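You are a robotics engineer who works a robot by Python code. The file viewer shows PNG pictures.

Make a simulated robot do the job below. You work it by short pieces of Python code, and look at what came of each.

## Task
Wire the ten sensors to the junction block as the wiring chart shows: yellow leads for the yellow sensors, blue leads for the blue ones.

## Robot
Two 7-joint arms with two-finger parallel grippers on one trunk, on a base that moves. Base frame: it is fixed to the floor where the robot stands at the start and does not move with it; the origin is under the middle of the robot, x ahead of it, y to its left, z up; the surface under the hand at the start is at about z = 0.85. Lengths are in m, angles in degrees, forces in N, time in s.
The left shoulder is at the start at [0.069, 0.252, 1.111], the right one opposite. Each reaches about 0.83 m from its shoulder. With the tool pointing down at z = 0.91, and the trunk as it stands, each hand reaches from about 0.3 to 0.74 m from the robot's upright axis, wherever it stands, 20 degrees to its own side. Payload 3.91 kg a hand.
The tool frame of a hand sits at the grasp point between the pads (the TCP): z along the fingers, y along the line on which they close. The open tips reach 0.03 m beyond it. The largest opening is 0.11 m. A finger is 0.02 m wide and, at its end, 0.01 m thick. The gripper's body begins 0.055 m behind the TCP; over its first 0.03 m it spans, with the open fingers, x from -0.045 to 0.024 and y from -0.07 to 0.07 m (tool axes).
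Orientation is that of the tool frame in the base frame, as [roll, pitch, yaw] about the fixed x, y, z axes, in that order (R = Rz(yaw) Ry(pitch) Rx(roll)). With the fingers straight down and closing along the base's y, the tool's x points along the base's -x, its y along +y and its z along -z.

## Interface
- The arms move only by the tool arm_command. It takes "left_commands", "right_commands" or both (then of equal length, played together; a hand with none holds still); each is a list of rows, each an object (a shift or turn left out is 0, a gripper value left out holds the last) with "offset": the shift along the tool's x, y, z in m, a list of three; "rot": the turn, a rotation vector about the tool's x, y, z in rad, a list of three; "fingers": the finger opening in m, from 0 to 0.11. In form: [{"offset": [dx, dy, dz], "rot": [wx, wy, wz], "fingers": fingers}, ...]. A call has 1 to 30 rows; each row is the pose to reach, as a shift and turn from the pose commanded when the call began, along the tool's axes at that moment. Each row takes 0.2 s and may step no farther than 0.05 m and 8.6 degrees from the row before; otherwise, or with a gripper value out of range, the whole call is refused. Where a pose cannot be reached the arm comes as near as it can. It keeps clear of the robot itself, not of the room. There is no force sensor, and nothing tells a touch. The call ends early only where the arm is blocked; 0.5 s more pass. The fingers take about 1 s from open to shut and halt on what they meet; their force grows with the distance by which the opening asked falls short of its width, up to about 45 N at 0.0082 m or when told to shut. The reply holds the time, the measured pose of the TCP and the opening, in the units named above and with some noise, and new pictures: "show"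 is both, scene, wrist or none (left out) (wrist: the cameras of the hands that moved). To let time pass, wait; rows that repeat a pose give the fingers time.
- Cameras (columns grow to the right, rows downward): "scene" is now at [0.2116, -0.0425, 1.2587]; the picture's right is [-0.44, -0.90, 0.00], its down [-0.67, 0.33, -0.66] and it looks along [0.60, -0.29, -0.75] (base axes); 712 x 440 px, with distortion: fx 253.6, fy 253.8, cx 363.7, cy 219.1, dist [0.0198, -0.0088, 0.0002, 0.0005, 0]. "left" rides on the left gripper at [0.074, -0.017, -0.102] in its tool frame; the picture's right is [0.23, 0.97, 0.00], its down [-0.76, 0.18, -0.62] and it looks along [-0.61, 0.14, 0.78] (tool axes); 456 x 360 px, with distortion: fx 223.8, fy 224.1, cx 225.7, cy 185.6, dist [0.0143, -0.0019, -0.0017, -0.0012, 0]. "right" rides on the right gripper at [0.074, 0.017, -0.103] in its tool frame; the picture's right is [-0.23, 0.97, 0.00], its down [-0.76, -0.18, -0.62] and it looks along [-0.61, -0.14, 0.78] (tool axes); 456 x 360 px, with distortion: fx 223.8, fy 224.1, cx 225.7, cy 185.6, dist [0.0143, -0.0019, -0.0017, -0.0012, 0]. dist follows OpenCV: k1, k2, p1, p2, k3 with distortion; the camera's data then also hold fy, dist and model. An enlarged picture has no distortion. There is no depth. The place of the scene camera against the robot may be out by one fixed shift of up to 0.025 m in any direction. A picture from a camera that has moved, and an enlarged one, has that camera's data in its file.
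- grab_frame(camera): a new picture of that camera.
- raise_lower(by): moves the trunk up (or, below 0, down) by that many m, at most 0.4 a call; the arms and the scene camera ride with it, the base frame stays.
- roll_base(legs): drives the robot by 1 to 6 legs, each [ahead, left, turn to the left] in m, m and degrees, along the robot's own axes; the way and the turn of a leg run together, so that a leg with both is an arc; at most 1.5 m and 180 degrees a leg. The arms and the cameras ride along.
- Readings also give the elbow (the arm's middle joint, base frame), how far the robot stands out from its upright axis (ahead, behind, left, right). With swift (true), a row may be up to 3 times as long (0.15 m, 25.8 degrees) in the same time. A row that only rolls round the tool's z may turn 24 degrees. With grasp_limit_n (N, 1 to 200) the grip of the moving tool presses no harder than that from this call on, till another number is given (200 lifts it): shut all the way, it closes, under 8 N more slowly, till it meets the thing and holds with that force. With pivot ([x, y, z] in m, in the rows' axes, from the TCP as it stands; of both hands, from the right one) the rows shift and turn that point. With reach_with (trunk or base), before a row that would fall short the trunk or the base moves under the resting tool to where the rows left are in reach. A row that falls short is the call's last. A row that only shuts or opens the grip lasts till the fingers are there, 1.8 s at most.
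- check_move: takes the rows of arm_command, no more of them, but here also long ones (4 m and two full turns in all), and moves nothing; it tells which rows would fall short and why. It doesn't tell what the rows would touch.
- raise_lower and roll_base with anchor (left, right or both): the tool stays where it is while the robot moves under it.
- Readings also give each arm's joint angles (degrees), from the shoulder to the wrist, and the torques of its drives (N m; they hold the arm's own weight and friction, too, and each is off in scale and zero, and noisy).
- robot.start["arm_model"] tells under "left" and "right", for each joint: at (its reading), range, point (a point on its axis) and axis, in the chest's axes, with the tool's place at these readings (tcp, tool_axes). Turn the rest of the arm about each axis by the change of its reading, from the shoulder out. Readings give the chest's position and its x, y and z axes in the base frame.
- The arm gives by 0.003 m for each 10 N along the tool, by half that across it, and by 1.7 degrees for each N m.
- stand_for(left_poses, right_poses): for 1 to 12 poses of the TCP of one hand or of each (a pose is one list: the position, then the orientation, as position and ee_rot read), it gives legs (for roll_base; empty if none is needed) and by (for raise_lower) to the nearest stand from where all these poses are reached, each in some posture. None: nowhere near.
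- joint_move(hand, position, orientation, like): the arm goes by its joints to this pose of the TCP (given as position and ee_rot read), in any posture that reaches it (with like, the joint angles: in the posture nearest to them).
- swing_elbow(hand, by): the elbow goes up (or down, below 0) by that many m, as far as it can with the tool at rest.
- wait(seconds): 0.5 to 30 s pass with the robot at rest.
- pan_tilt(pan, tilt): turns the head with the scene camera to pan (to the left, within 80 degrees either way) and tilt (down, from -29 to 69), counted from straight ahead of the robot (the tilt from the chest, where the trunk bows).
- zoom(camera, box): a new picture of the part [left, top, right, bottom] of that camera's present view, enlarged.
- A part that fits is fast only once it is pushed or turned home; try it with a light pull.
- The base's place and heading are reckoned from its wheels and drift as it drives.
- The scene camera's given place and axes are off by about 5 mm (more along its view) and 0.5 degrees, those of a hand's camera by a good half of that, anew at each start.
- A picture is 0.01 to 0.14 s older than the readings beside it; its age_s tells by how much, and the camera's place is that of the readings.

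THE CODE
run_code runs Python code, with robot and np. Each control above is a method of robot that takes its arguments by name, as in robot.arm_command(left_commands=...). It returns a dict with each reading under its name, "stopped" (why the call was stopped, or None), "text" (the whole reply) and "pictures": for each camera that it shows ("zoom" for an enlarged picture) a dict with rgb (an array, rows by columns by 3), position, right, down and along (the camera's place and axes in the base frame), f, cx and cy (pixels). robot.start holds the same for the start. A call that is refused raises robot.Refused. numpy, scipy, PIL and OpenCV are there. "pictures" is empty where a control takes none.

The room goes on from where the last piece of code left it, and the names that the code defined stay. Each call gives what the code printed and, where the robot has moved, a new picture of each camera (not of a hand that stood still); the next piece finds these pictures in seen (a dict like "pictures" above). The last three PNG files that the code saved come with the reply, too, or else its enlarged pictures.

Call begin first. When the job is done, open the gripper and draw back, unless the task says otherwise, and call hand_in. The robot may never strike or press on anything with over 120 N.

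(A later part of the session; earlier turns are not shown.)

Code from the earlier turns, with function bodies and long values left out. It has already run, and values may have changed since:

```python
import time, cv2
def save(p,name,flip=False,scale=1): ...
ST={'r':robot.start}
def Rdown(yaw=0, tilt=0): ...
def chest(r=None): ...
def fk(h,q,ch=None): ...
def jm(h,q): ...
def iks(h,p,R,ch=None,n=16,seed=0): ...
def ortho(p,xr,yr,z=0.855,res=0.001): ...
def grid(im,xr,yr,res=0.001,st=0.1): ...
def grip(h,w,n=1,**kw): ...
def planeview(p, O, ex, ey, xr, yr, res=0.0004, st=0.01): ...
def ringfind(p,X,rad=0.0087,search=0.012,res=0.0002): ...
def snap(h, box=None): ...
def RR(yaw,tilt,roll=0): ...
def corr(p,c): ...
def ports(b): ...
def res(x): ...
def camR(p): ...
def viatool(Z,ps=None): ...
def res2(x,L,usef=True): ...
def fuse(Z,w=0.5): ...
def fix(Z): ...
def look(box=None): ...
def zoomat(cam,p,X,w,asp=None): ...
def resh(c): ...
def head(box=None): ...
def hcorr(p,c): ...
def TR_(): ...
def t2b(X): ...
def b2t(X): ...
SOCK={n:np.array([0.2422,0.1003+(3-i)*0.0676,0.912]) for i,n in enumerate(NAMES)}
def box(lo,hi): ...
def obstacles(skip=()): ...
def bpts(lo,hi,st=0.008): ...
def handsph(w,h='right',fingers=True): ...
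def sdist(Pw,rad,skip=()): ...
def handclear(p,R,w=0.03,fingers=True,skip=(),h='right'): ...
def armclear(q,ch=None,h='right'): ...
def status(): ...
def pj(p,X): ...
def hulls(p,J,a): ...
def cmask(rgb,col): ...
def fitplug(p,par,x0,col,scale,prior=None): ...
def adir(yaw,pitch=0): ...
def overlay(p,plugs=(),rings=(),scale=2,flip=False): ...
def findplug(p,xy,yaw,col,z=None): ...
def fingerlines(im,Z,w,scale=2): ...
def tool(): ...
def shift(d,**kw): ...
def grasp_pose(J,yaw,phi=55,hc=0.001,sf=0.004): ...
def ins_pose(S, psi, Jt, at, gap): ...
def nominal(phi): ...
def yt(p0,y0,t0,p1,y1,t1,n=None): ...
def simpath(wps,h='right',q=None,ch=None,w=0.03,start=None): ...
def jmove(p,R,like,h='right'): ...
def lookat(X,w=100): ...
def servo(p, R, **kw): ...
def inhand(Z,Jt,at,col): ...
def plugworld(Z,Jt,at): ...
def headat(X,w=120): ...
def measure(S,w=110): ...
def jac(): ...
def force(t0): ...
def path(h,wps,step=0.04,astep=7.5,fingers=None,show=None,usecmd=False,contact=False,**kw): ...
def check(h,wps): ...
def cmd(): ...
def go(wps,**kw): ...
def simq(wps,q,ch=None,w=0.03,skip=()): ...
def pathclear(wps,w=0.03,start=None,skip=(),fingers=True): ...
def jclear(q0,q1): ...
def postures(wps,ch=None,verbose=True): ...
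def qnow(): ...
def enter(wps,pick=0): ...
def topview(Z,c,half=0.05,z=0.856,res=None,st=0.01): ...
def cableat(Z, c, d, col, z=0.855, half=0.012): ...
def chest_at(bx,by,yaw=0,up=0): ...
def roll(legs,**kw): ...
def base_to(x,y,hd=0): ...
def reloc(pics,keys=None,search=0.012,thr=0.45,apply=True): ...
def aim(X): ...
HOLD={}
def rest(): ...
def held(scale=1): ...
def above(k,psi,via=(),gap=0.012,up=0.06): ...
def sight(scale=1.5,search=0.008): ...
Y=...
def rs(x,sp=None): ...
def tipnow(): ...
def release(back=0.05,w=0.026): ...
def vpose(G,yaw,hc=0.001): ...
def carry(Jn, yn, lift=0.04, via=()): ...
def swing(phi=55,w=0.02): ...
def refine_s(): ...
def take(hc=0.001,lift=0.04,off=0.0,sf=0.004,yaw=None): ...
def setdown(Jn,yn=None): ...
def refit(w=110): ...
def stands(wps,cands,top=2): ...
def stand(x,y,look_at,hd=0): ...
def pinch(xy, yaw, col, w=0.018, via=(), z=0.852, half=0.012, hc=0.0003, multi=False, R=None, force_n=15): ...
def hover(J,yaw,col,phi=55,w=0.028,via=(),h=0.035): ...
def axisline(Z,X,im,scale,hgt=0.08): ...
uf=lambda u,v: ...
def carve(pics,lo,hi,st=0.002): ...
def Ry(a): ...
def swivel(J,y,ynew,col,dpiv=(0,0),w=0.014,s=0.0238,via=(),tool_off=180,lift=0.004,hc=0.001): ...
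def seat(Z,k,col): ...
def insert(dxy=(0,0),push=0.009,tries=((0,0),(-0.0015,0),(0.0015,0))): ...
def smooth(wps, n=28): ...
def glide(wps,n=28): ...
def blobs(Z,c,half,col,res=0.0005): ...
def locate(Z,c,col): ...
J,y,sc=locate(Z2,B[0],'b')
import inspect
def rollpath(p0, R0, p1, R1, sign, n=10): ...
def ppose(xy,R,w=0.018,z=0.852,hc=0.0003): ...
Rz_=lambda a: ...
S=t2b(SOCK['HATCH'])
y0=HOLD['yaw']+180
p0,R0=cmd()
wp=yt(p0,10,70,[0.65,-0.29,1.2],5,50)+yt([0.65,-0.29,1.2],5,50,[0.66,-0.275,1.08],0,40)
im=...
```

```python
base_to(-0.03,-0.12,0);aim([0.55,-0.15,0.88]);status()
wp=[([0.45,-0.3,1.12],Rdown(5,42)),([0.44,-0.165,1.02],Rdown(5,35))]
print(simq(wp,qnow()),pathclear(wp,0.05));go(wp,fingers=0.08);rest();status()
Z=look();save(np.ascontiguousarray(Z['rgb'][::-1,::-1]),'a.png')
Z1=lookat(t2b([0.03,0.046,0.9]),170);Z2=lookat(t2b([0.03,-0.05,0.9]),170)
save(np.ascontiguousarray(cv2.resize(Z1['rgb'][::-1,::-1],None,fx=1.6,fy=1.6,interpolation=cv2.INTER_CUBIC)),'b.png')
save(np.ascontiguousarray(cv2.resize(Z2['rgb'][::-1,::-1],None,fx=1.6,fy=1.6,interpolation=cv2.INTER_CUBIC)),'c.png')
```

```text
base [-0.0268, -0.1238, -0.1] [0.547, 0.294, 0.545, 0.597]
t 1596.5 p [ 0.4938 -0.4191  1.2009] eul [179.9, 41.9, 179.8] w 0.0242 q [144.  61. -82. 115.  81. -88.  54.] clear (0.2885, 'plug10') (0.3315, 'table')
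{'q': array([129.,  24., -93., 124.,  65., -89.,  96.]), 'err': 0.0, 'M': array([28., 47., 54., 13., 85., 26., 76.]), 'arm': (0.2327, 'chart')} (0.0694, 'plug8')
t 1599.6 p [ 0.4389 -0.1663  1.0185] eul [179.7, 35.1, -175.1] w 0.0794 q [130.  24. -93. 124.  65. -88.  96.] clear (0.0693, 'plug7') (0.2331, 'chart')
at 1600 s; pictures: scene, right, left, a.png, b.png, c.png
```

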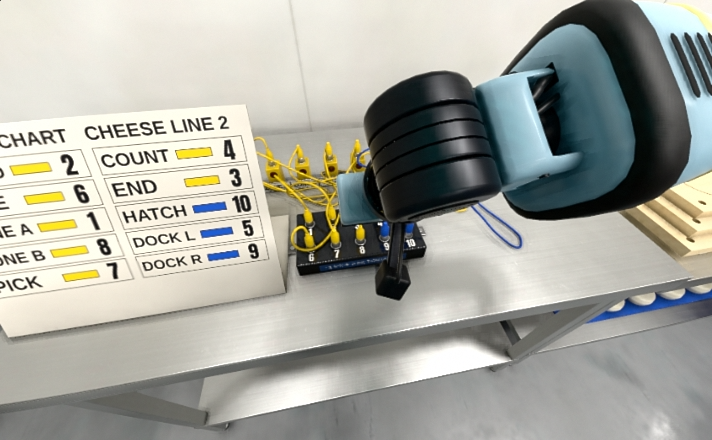

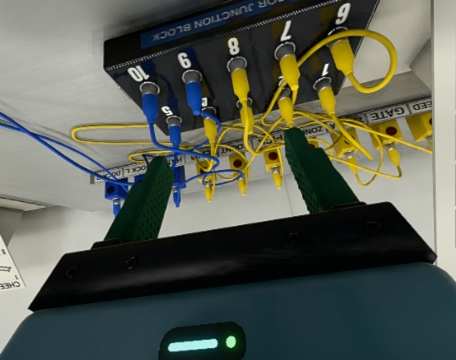

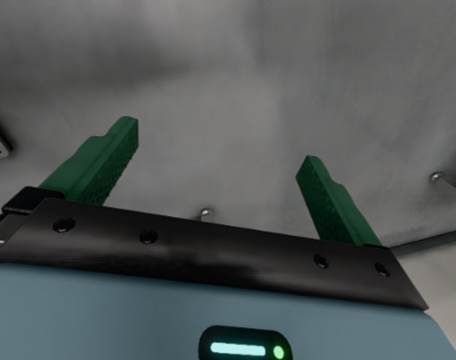

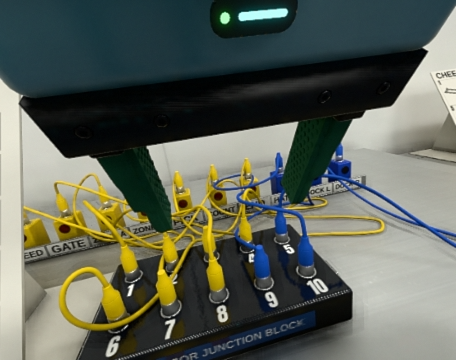

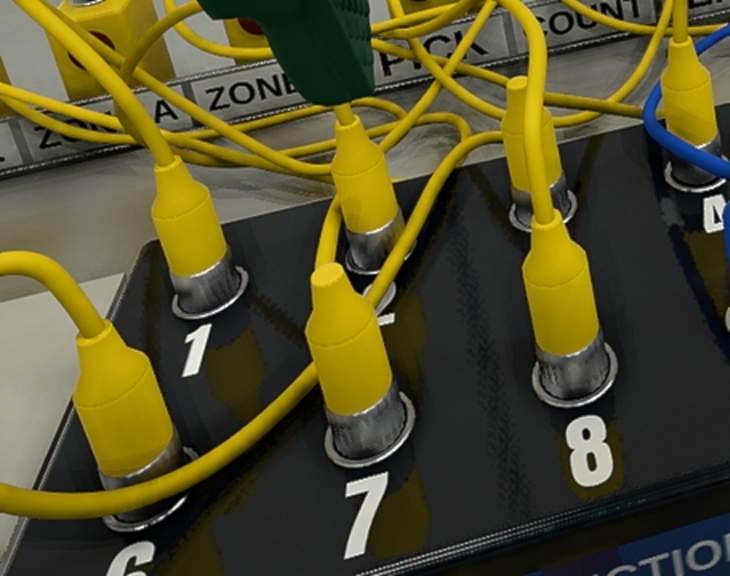

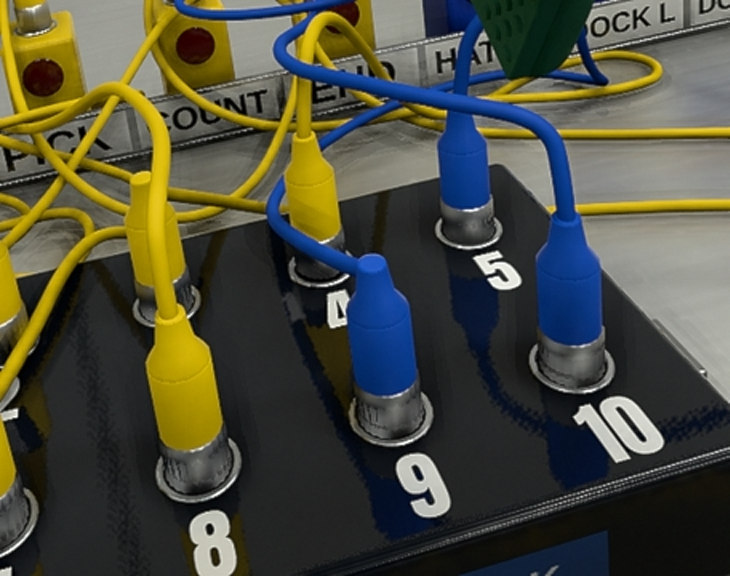

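```python
COL={k:('b' if k in (5,9,10,'HATCH','DOCK L','DOCK R') else 'y') for k in SOCK}
def survey(keys,cam='hand',w=70,tile=(228,300)):
    ims=[]
    for k in keys:
        S=t2b(SOCK[k]);Z=lookat(S+[0,0,0.018],w) if cam=='hand' else headat(S+[0,0,0.018],w)
        x,sc=seat(Z,k,COL[k]);print(k,x,sc)
        im=overlay(Z,[(S+[x[0]/1e3,x[1]/1e3,0.0114+x[2]/1e3],np.array([0,0,-1.]))],[S+[x[0]/1e3,x[1]/1e3,0]],flip=(cam=='hand'),scale=1)
        h,ww=im.shape[:2];im=im[:,ww//2-h*3//10:ww//2+h*3//10];ims.append(cv2.resize(im,(216,360)))
    return np.hstack(ims)
save(survey([1,2,3,4,5],w=70),'a.png');save(survey([6,7,8,9,10],w=95),'b.png')
```

```text
1 [ 1.2 -0.2  0.5] 0.76
2 [0.9 0.2 0.8] 0.65
3 [1.7 0.3 0.1] 0.54
4 [2.  0.3 1.9] 0.57
5 [2.  0.4 0.3] 0.6
6 [ 1.6 -0.3  0.6] 0.71
7 [ 2.3  0.4 -0.2] 0.77
8 [ 2.9  0.3 -0.5] 0.7
9 [ 4.6  0.2 -2.4] 0.64
10 [ 3.5 -0.3 -1.4] 0.65
at 1600 s; pictures: a.png, b.png
```

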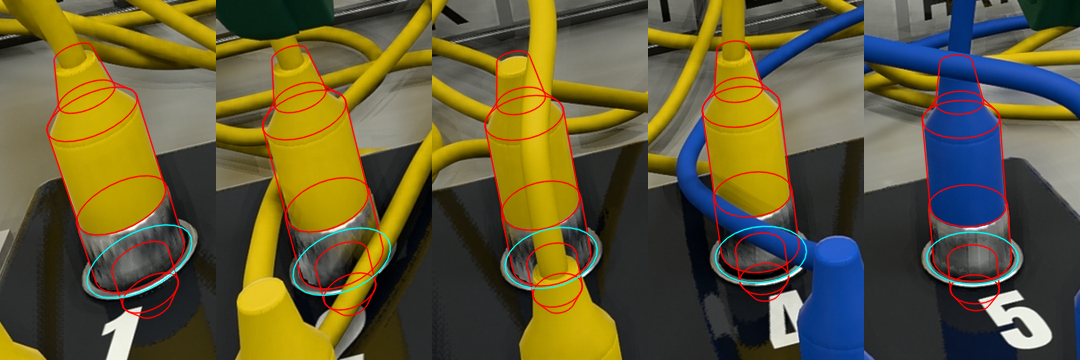

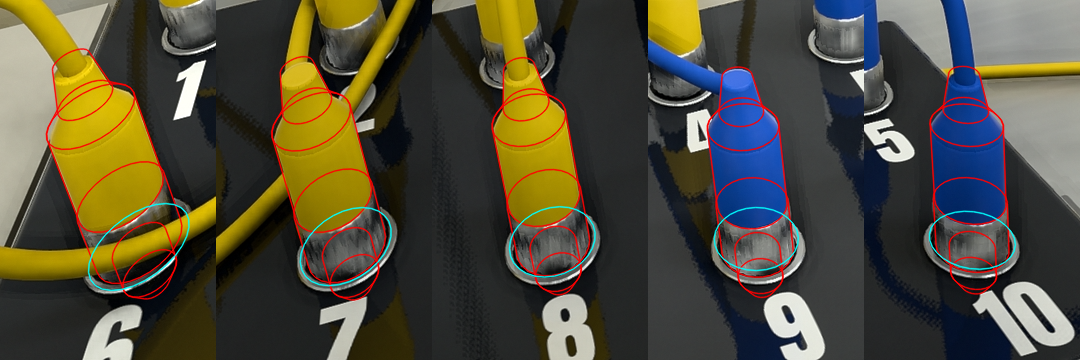

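```python
wp=[([0.47,-0.215,1.0],Rdown(22,42))]
print(simq(wp,qnow()),pathclear(wp,0.08));go(wp);rest();status()
save(survey([2,3,4,5],w=70),'a.png')
Z=lookat(t2b([0.06,-0.046,0.905]),150);save(np.ascontiguousarray(cv2.resize(Z['rgb'][::-1,::-1],None,fx=1.8,fy=1.8,interpolation=cv2.INTER_CUBIC)),'b.png')
Z=lookat(t2b([0.06,-0.046,0.9]),70);save(np.ascontiguousarray(cv2.resize(Z['rgb'][::-1,::-1],None,fx=1.8,fy=1.8,interpolation=cv2.INTER_CUBIC)),'c.png')
```

```text
{'q': array([125.,  41., -96., 129.,  54., -71.,  74.]), 'err': 0.0, 'M': array([ 42.,  55.,  51.,  15., 105.,  35.,  86.]), 'arm': (0.2047, 'plug10')} (0.0418, 'plug10')
t 1601.2 p [ 0.4707 -0.2152  1.0002] eul [179.8, 42.1, -158.2] w 0.0794 q [126.  40. -97. 129.  54. -70.  75.] clear (0.0419, 'plug10') (0.2057, 'plug10')
2 [ 1.4 -0.8  1.2] 0.57
3 [ 1.7 -0.5  1.1] 0.61
4 [2.7 0.1 2.1] 0.58
5 [1.8 0.3 1.2] 0.42
at 1601 s; pictures: scene, right, a.png, b.png, c.png
```

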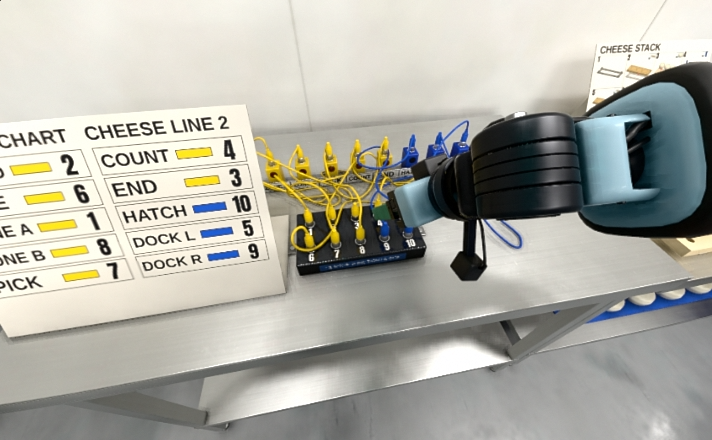

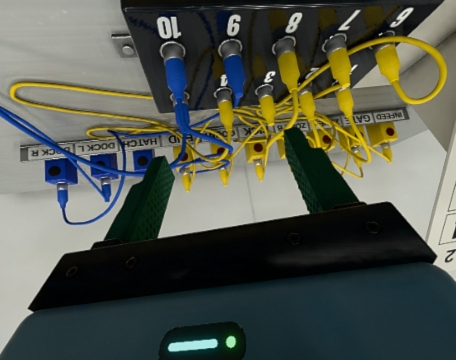

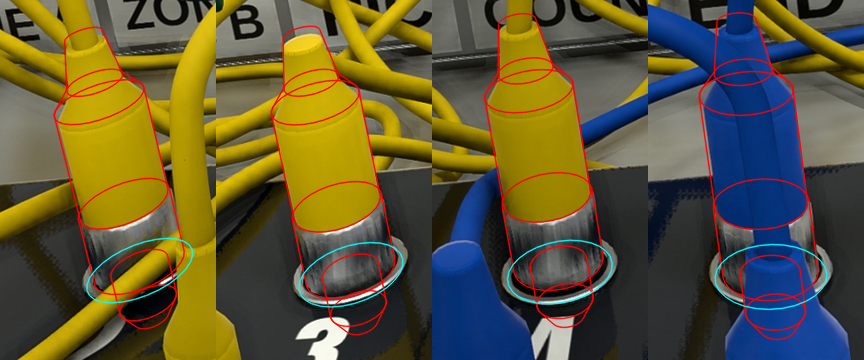

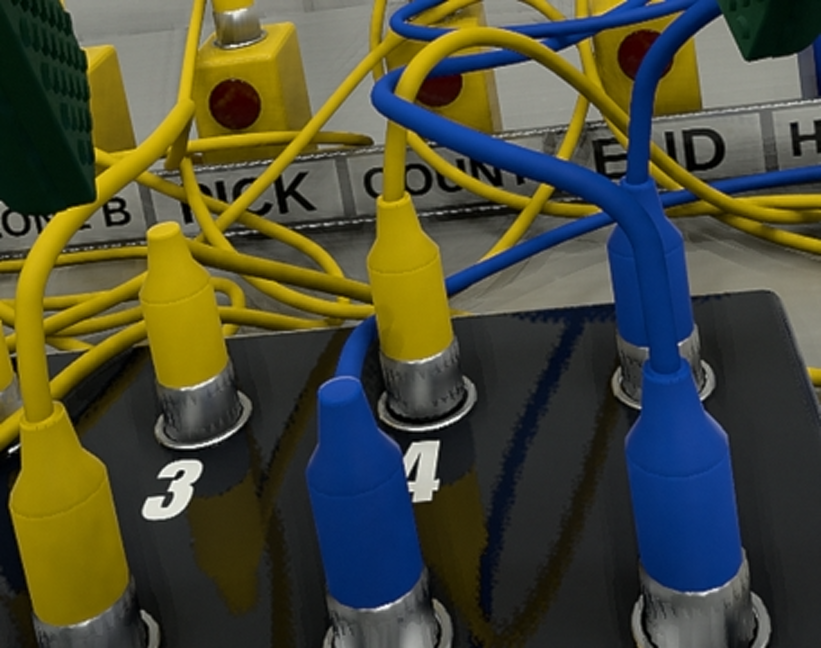

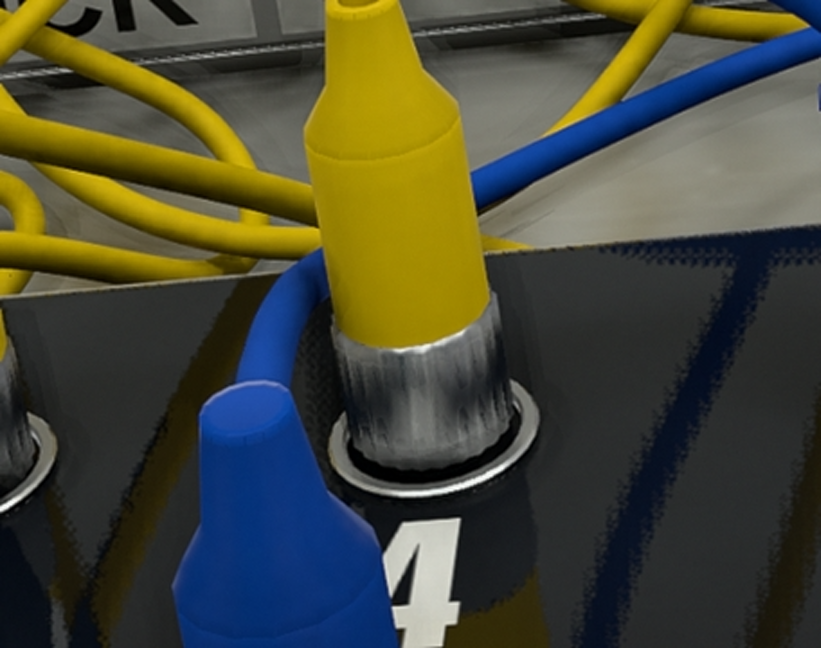

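```python
S4=t2b(SOCK[4]);print(S4)
Za=lookat(S4+[0,0,0.05],170)
wp=[([0.50,-0.2,1.05],Rdown(10,30)),([0.575,-0.19,1.06],Rdown(5,8))]
print(simq(wp,qnow()),pathclear(wp,0.08));go(wp);rest();status()
Zt=lookat(S4+[0,0,0.04],200);print(Zt['position'],Za['position'])
f=lambda Z:np.ascontiguousarray(cv2.resize(Z['rgb'][::-1,::-1],None,fx=1.8,fy=1.8,interpolation=cv2.INTER_CUBIC))
save(f(Za),'a.png');save(f(Zt),'b.png');save(headat(S4+[0,0,0.04],90),'c.png')
```

```text
[ 0.5538 -0.1811  0.8868]
{'q': array([131.,  15., -91.,  72.,  96., -92.,  52.]), 'err': 0.0, 'M': array([38., 38., 53., 23., 68., 23., 97.]), 'arm': (0.1881, 'chart')} (0.0532, 'plug10')
t 1603.5 p [ 0.5745 -0.1896  1.0598] eul [179.8, 8.0, -174.8] w 0.0794 q [131.  15. -90.  72.  95. -92.  51.] clear (0.099, 'plug5') (0.1885, 'chart')
[ 0.4828 -0.1809  1.1528] [ 0.3462 -0.2465  1.0258]
at 1603 s; pictures: scene, right, a.png, b.png, c.png
```

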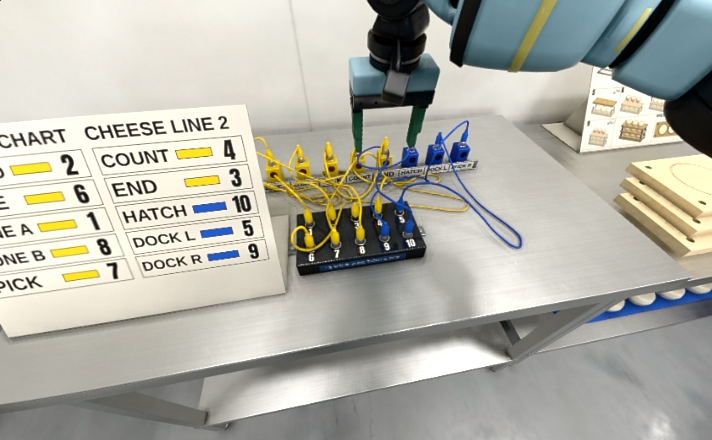

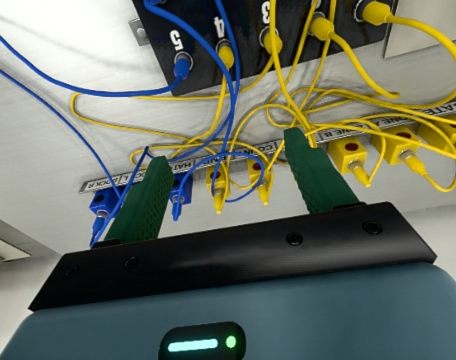

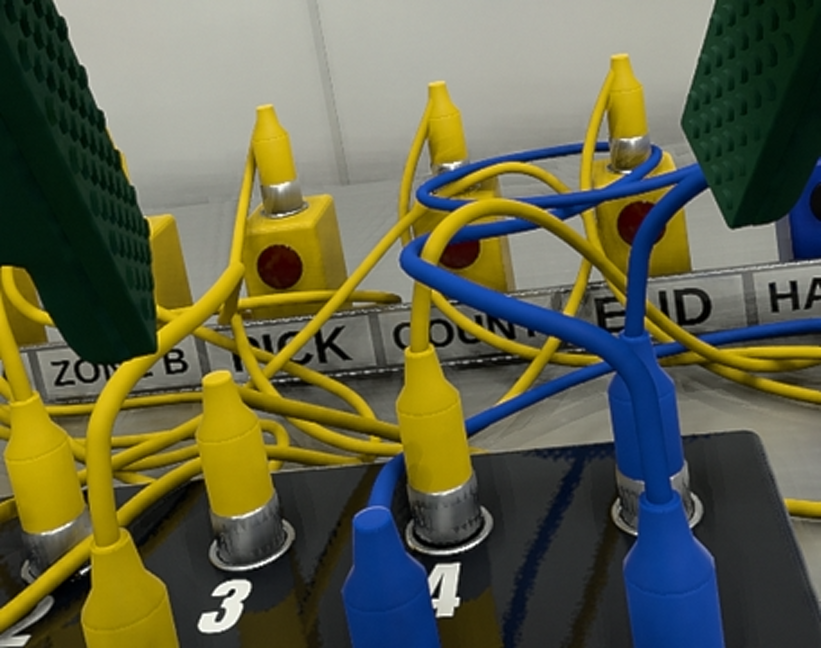

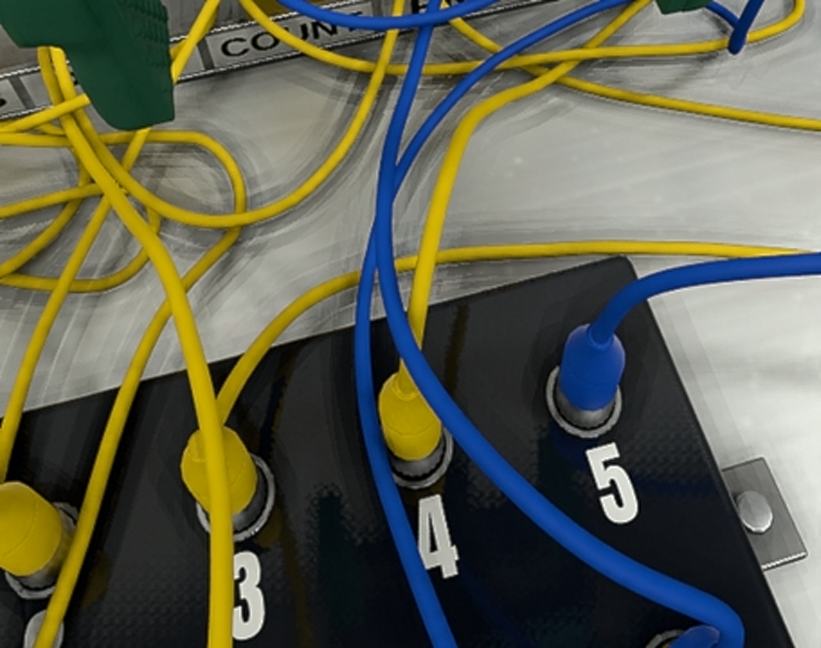

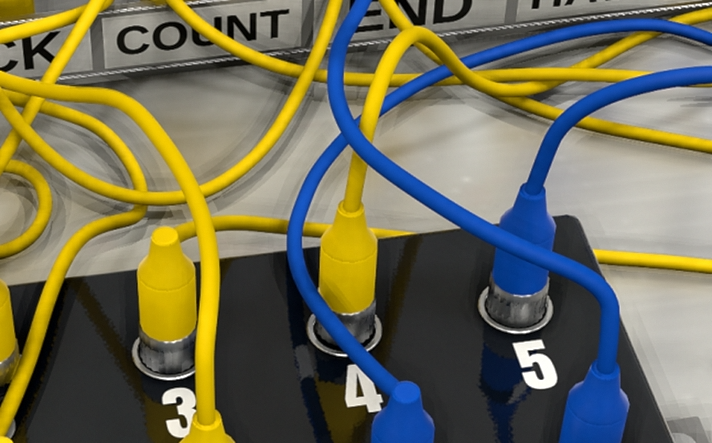

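```python
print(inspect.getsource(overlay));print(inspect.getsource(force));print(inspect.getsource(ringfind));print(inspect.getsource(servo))
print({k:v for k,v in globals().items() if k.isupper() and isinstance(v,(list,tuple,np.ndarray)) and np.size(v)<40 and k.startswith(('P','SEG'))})
R4=Rdown(20,3)
grip('right',0.032)
P4=np.r_[S4[:2],0.975]-0.03*R4[:,2];go([(P4+[0,0,0.03],R4)]);servo(P4,R4);rest();status()
Z=lookat(S4+[0,0,0.03],150);Y,sc=ringfind(Z,S4,search=0.006);print(Y-S4,sc,seat(Z,4,'y'))
save(overlay(Z,[],[Y],flip=True,scale=1.8),'a.png')
```

```text
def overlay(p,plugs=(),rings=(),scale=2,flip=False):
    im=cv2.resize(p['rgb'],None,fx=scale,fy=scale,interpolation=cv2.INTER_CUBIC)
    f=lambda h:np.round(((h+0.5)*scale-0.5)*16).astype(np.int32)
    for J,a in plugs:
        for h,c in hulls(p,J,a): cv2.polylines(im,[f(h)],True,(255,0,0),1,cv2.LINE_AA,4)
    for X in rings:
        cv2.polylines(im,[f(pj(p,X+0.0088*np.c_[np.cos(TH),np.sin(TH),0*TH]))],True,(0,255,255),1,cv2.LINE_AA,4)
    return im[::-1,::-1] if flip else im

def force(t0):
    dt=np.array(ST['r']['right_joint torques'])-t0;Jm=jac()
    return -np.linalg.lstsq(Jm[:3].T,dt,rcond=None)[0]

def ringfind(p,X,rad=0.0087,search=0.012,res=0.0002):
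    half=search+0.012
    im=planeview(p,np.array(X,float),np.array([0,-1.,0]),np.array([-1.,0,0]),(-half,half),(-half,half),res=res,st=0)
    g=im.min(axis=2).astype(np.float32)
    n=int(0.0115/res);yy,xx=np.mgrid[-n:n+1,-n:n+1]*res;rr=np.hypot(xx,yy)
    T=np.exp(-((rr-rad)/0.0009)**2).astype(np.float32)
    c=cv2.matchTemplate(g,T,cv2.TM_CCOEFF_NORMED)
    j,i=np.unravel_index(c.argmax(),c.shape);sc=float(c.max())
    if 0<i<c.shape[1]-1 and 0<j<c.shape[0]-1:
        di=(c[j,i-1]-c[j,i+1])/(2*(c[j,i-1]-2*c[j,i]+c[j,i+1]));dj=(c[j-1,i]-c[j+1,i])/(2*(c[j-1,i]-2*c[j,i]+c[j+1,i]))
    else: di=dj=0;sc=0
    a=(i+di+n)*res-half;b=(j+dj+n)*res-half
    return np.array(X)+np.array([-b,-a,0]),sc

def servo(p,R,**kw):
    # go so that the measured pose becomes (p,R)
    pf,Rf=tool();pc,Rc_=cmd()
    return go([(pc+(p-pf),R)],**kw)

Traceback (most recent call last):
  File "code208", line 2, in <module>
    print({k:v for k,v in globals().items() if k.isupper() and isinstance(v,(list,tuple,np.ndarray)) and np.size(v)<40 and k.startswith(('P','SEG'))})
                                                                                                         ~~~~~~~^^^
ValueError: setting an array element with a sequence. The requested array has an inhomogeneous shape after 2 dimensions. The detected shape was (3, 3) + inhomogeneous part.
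at 1603 s; pictures: none, as the robot has not moved
```

```python
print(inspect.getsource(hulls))
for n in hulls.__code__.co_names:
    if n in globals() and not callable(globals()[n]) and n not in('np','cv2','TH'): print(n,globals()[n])
R4=Rdown(20,3)
grip('right',0.032)
P4=np.r_[S4[:2],0.985]-0.03*R4[:,2];go([(P4+[0,0,0.02],R4)]);servo(P4,R4);rest();status()
Z=lookat(S4+[0,0,0.04],170);Y,sc=ringfind(Z,S4,search=0.006);print(Y-S4,sc,seat(Z,4,'y'))
save(overlay(Z,[],[Y],flip=True,scale=1.8),'a.png')
```

```text
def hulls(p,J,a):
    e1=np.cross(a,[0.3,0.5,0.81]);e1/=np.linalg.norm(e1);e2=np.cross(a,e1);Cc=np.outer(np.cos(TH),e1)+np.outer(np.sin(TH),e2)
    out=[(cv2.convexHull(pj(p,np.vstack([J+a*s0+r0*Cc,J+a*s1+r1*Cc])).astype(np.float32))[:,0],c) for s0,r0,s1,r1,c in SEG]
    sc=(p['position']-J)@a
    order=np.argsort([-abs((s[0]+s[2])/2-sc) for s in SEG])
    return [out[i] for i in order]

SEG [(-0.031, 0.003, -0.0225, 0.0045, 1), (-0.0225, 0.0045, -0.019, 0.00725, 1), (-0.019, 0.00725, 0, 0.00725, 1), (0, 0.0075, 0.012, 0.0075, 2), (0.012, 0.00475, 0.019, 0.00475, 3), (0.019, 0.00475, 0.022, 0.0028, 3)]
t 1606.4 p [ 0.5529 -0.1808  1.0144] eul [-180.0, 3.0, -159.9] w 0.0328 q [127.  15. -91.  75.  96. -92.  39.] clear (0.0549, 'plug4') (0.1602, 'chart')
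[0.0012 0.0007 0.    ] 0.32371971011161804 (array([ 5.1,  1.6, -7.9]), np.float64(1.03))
at 1606 s; pictures: scene, right, a.png
```

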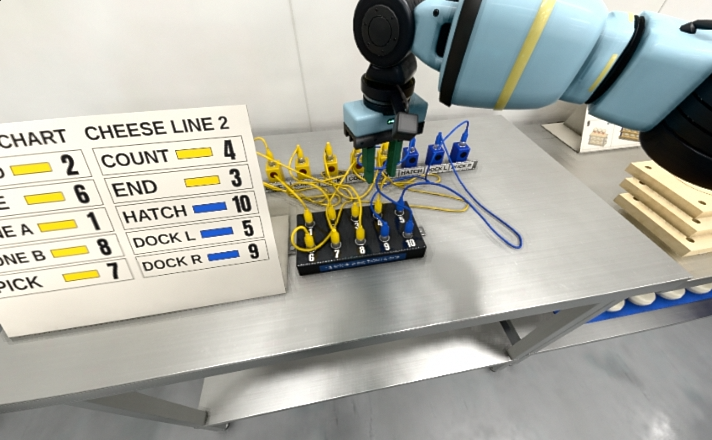

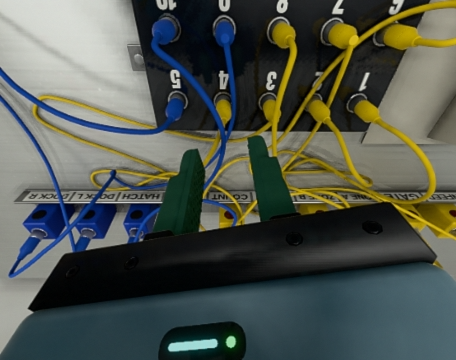

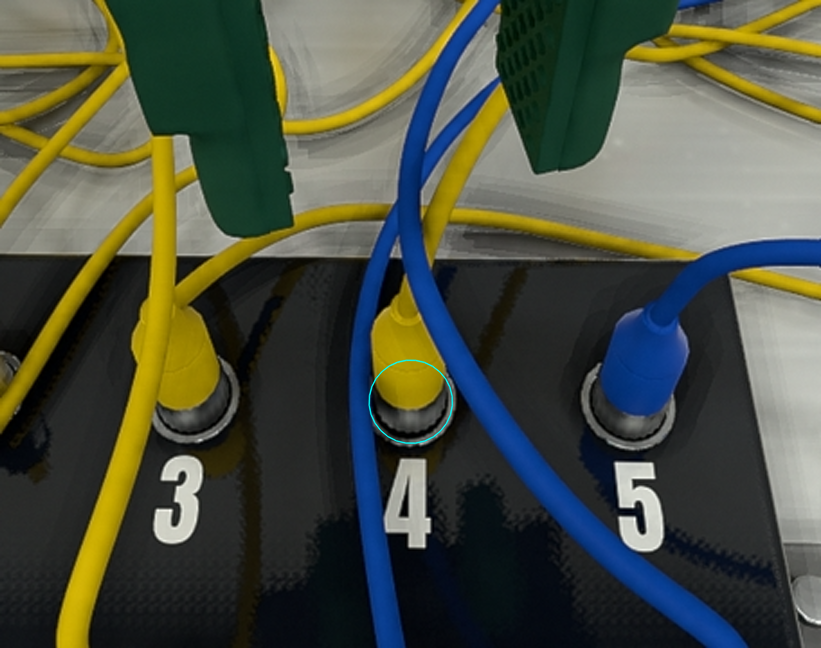

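```python
C4=S4+[0.0012,0.0007,0]
def tipsat(z): return np.r_[C4[:2],z]-0.03*R4[:,2]
servo(tipsat(0.95),R4,step=0.01);servo(tipsat(0.926),R4,step=0.008);rest();status()
Z=lookat(S4+[0,0,0.03],150);Y,sc=ringfind(Z,S4,search=0.006);print(Y-S4,sc,seat(Z,4,'y'))
p,R=Z['tool'];im=overlay(Z,[(C4+[0,0,0.0129],np.array([0,0,-1.]))],[C4],flip=True,scale=1.8);save(im,'a.png');save(headat(S4+[0,0,0.04],70),'b.png')
```

```text
t 1609.2 p [ 0.5531 -0.1807  0.9549] eul [-180.0, 3.0, -159.9] w 0.0328 q [122.  16. -94.  76.  93. -86.  40.] clear (0.008, 'plug4') (0.1432, 'chart')
[0.001  0.0008 0.    ] 0.3038960099220276 (array([ 4.3,  1.4, -4. ]), np.float64(1.09))
at 1609 s; pictures: scene, right, a.png, b.png
```

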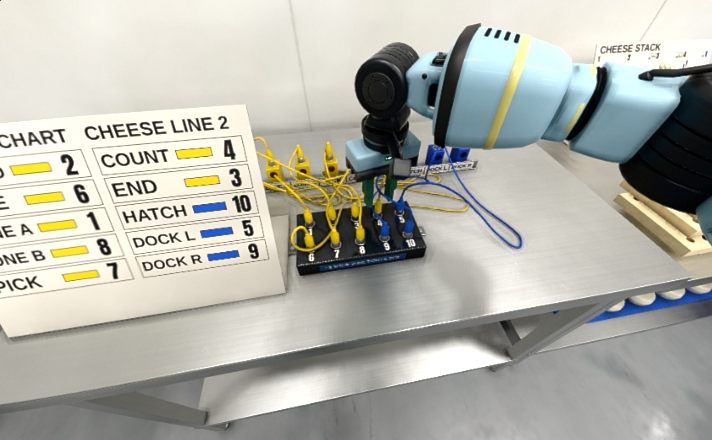

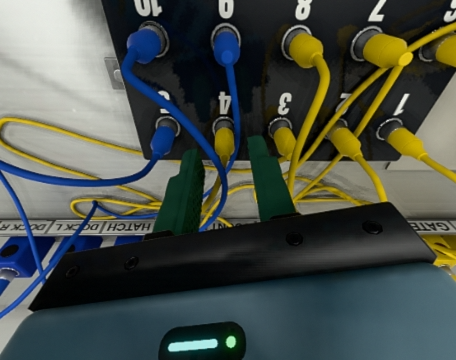

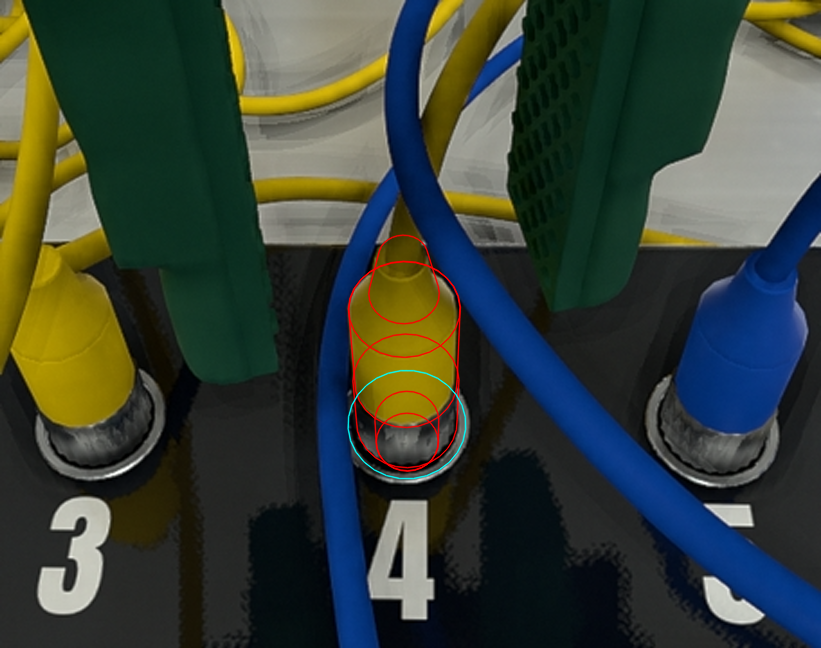

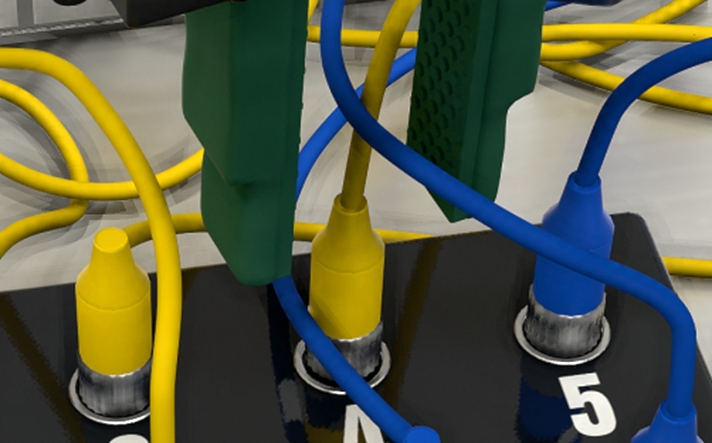

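```python
r=grip('right',0.0105,grasp_limit_n=200);print(r['right_grip_width']);rest()
p0,R0=cmd();go([(p0+[0,0,-0.001],R0)],step=0.003,contact=True);rest();t0=np.array(ST['r']['right_joint torques'])
z0=tool()[0][2]-0.03;print('start tips',z0)
for d in np.arange(0.003,0.0151,0.0015):
    go([(p0+[0,0,-d],R0)],step=0.003,contact=True);rest();f=force(t0);z=tool()[0][2]-0.03
    print(round(d*1000,1),'tips z',round(z,4),'lag',round((z-(z0+0.001-d))*1000,1),f.round(1),ST['r']['right_grip_width'])
    if f[2]>16: break
save(headat(S4+[0,0,0.03],60),'b.png')
go([(p0+[0,0,0.001],R0)],step=0.004,contact=True);grip('right',0.032);rest()
save(headat(S4+[0,0,0.03],60),'c.png')
```

```text
0.0103
start tips 0.925113575754214
3.0 tips z 0.9221 lag -1.0 [-0.2 -0.3 -0. ] 0.0103
4.5 tips z 0.922 lag 0.4 [-0.   0.7 -0.1] 0.0103
6.0 tips z 0.9201 lag -0.0 [ 0.   0.7 -0.1] 0.0103
7.5 tips z 0.9203 lag 1.7 [0.2 0.2 2.4] 0.0103
9.0 tips z 0.9203 lag 3.2 [0.  0.  4.3] 0.0103
10.5 tips z 0.9201 lag 4.5 [-1.1  1.1  7.2] 0.0103
12.0 tips z 0.9195 lag 5.4 [-1.7 -0.9  9.1] 0.0103
13.5 tips z 0.9179 lag 5.3 [-1.4 -0.4 10. ] 0.0103
15.0 tips z 0.9178 lag 6.6 [-0.7 -0.9 12.9] 0.0103
at 1622 s; pictures: scene, b.png, c.png
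```

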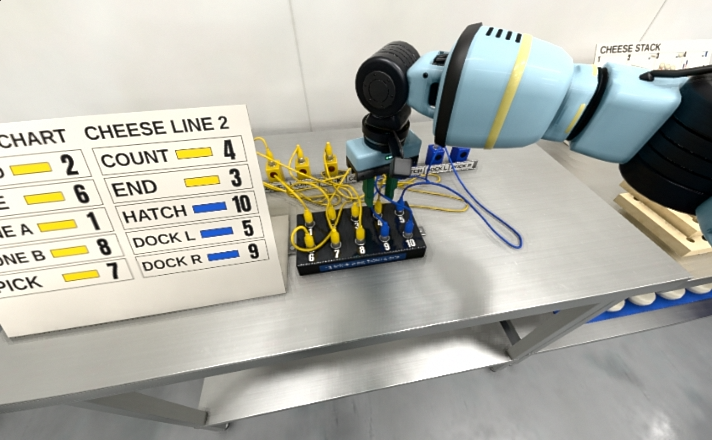

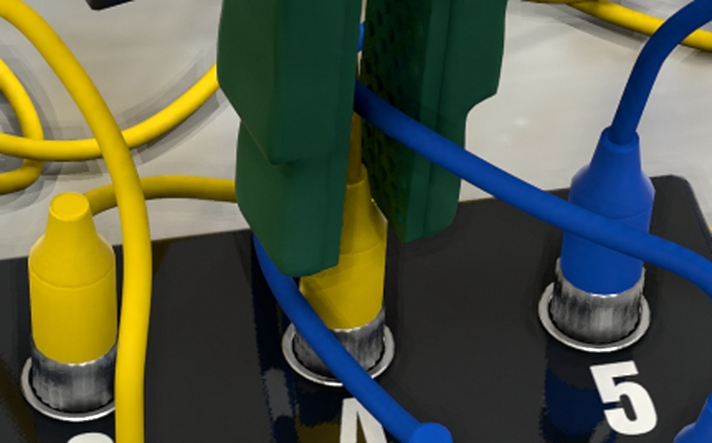

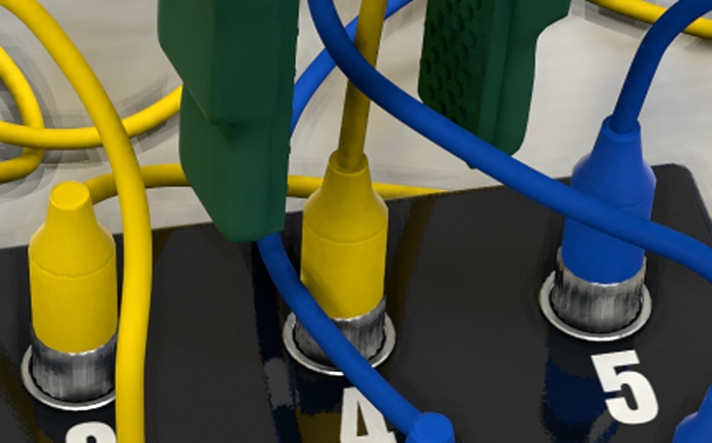

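```python
r=grip('right',0.0105);rest();t0=np.array(ST['r']['right_joint torques'])
for d in (0.008,0.012,0.015,0.0175):
    go([(p0+[0,0,-d],R0)],step=0.003,contact=True);rest();f=force(t0);z=tool()[0][2]-0.03
    print(round(d*1000,1),'tips z',round(z,4),f.round(1),ST['r']['right_grip_width'])
    if f[2]>16: break
go([(p0+[0,0,0.001],R0)],step=0.004,contact=True);grip('right',0.032);shift([0,0,0.09],step=0.015)
wp=[([0.51,-0.2,1.05],Rdown(20,28)),([0.47,-0.215,1.0],Rdown(22,42))]
print(simq(wp,qnow()),pathclear(wp,0.08));go(wp,fingers=0.08);rest();status()
save(survey([1,2,3,4,5],w=70),'a.png')
f=lambda Z:np.ascontiguousarray(cv2.resize(Z['rgb'][::-1,::-1],None,fx=1.8,fy=1.8,interpolation=cv2.INTER_CUBIC))
save(f(lookat(t2b([0.06,-0.025,0.9]),110)),'b.png');save(f(lookat(t2b([0.0,-0.046,0.9]),170)),'c.png')
```

```text
8.0 tips z 0.9188 [ 0.   0.5 -0.1] 0.0106
12.0 tips z 0.9185 [-0.3 -0.3  7.1] 0.0106
15.0 tips z 0.9182 [-0.7 -1.  12.8] 0.0106
17.5 tips z 0.9181 [-0.9 -1.4 16.5] 0.0106
{'q': array([125.,  40., -95., 129.,  54., -71.,  74.]), 'err': 0.0, 'M': array([39., 44., 52., 15., 70., 28., 98.]), 'arm': (0.1942, 'chart')} (0.0418, 'plug10')
t 1634.9 p [ 0.4712 -0.2144  0.9985] eul [-179.9, 42.0, -158.0] w 0.0798 q [124.  40. -95. 128.  54. -71.  74.] clear (0.0403, 'plug10') (0.204, 'plug10')
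1 [ 3.1  0.5 -1. ] 0.47
2 [ 2.2  0.  -0.4] 0.56
3 [ 1.6 -0.2 -0. ] 0.61
4 [ 2.9  0.6 -0.9] 0.58
5 [ 2.4  0.5 -0.4] 0.42
at 1635 s; pictures: scene, right, a.png, b.png, c.png
```

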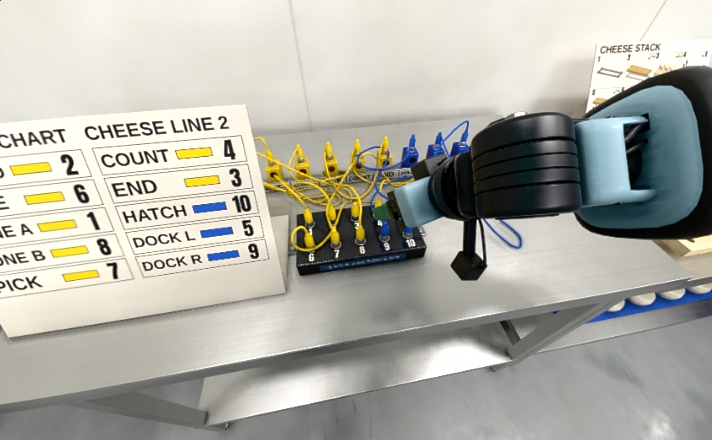

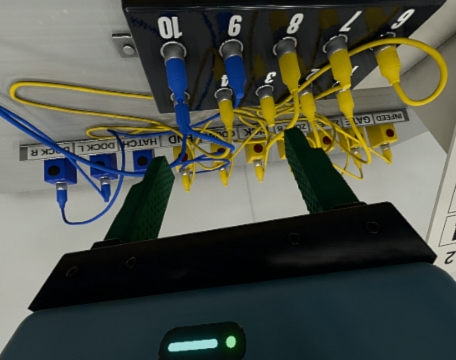

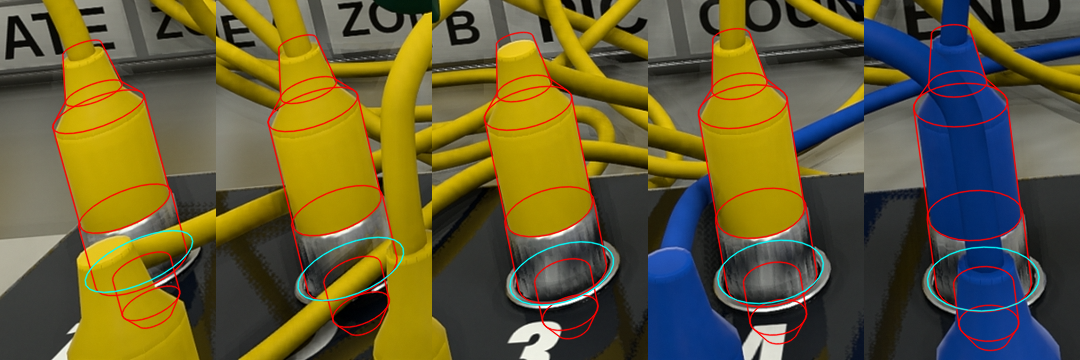

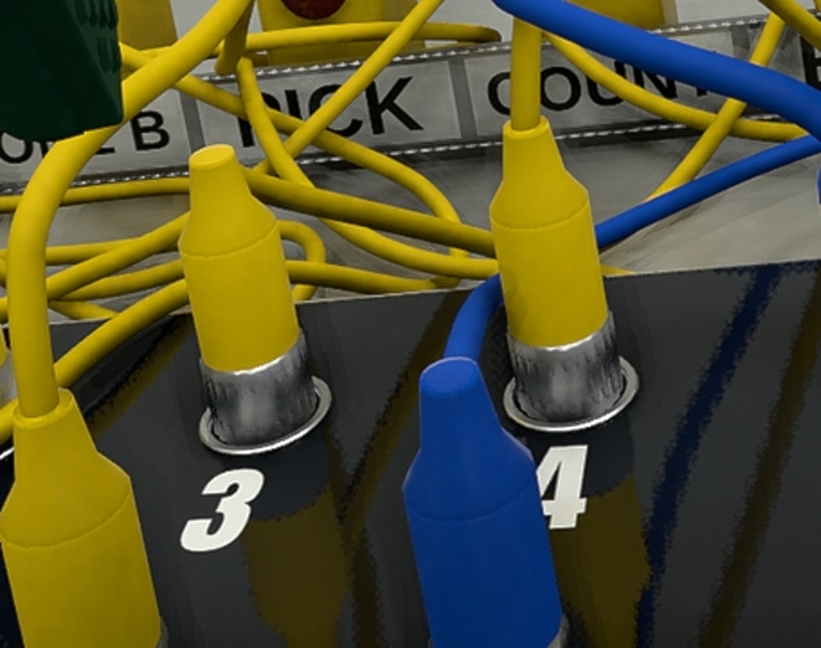

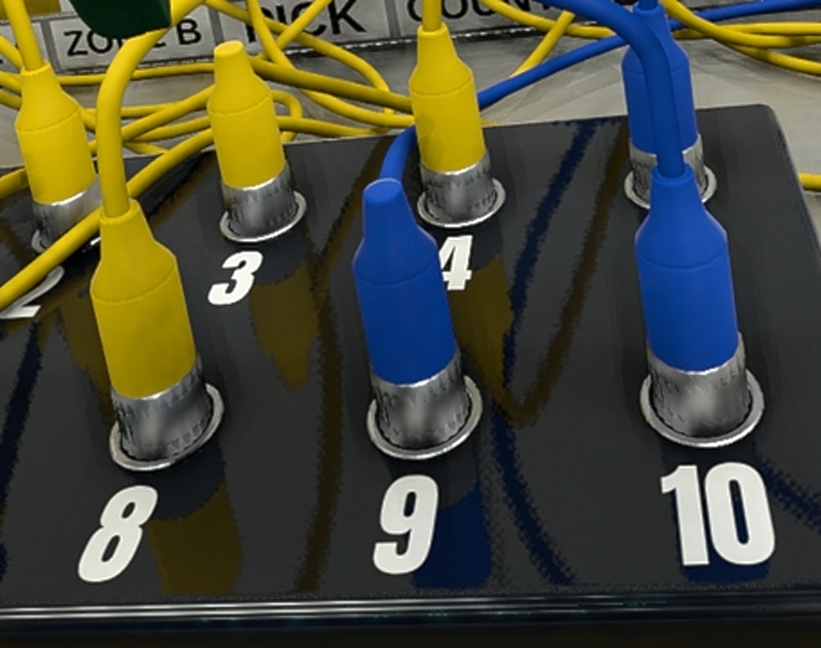

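```python
def tiles(keys,cam='hand',size=0.045,px=260):
    ims=[]
    for k in keys:
        S=t2b(SOCK[k]);X=S+[0,0,0.008];F=look() if cam=='hand' else head()
        w=max(F['rgb'].shape[1]/7.5,1.3*F['f']*size/np.linalg.norm(F['position']-X))
        Z=lookat(X,w) if cam=='hand' else headat(X,w)
        uv=pj(Z,X[None])[0];r=Z['f']*size/2/((X-Z['position'])@Z['along'])
        M=np.array([[2*r/px,0,uv[0]-r],[0,2*r/px,uv[1]-r]]);im=cv2.warpAffine(Z['rgb'],M,(px,px),flags=cv2.INTER_CUBIC|cv2.WARP_INVERSE_MAP)
        im=np.ascontiguousarray(im[::-1,::-1] if cam=='hand' else im);cv2.putText(im,str(k),(3,16),0,0.55,(255,0,0),2);ims.append(im)
    return np.hstack(ims)
wp=[([0.45,-0.17,1.01],Rdown(10,42)),([0.455,-0.125,1.0],Rdown(3,42))]
print(simq(wp,qnow()),pathclear(wp,0.08));go(wp);rest();status()
save(np.vstack([tiles([1,2,3,4,5],size=0.036),tiles([6,7,8,9,10],size=0.036)]),'a.png')
```

```text
{'q': array([125.,  16., -95., 119.,  54., -92., 101.]), 'err': 0.0, 'M': array([ 45.,  39.,  52.,  16., 110.,  23.,  71.]), 'arm': (0.1934, 'chart')} (0.0431, 'plug7')
t 1637.0 p [ 0.4553 -0.1244  0.9989] eul [179.9, 41.9, -177.0] w 0.0798 q [125.  16. -95. 119.  54. -92. 101.] clear (0.0421, 'plug7') (0.1928, 'chart')
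at 1637 s; pictures: scene, right, a.png
```

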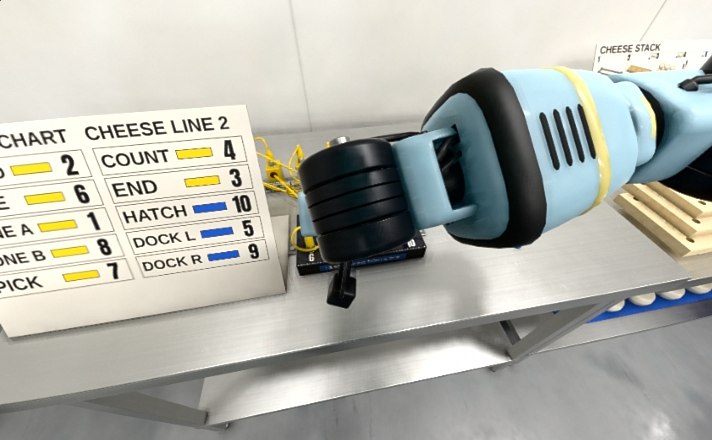

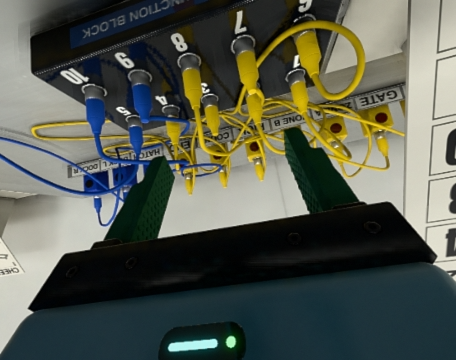

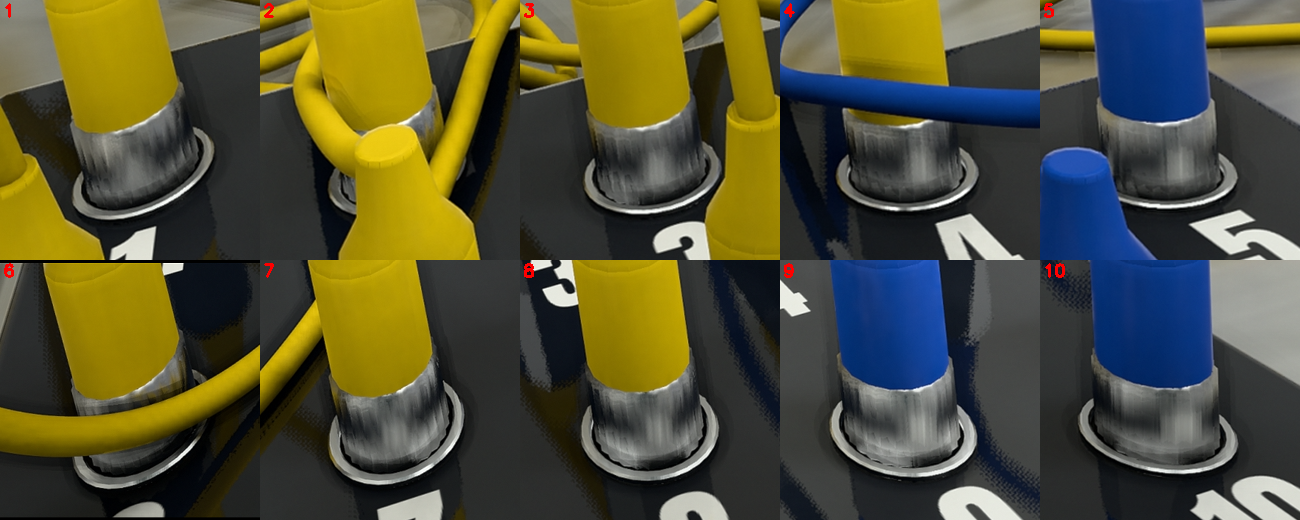

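```python
wp=[([0.45,-0.165,1.01],Rdown(10,40))];go(wp);rest()
a=tiles([2],size=0.036)
wp=[([0.47,-0.2,1.01],Rdown(35,40))];print(pathclear(wp,0.08));go(wp);rest()
b=tiles([2,6],size=0.036);save(np.hstack([a,b]),'a.png')
go([([0.47,-0.3,1.1],Rdown(10,42))])
base_to(0.1,-0.12,0);status()
wp=[([0.66,-0.34,1.04],Rdown(-5,42))];print(simq(wp,qnow()),pathclear(wp,0.08));go(wp);rest()
r1=tiles(['END','HATCH','DOCK L','DOCK R'],size=0.04)
wp=[([0.65,-0.3,1.06],Rdown(0,42)),([0.65,-0.14,1.04],Rdown(12,42))];print(simq(wp,qnow()),pathclear(wp,0.08));go(wp);rest();status()
r2=tiles(['ZONE B','PICK','COUNT','END'],size=0.04)
save(np.vstack([r2,r1]),'b.png')
```

```text
(0.0508, 'plug10')
base [0.102, -0.1179, -0.2] [0.533, 0.293, 0.545, 0.558]
t 1642.8 p [ 0.5971 -0.2955  1.0986] eul [179.9, 41.8, -170.0] w 0.0798 q [136.  51. -88. 129.  70. -80.  70.] clear (0.1444, 'plug5') (0.2521, 'cheese')
{'q': array([128.,  50., -92., 120.,  58., -81.,  78.]), 'err': 0.0, 'M': array([37., 73., 55., 17., 99., 34., 94.]), 'arm': (0.2182, 'plug10')} (0.0833, 'plugHATCH')
{'q': array([126.,  23., -90., 110.,  57., -80.,  79.]), 'err': 0.0, 'M': array([ 41.,  46.,  56.,  24., 104.,  33.,  93.]), 'arm': (0.1371, 'chart')} (0.0804, 'plugCOUNT')
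t 1646.8 p [ 0.6487 -0.1413  1.0399] eul [179.8, 42.3, -168.3] w 0.0798 q [127.  23. -92. 110.  58. -79.  80.] clear (0.0814, 'plugCOUNT') (0.1379, 'chart')
at 1647 s; pictures: scene, right, left, a.png, b.png
```

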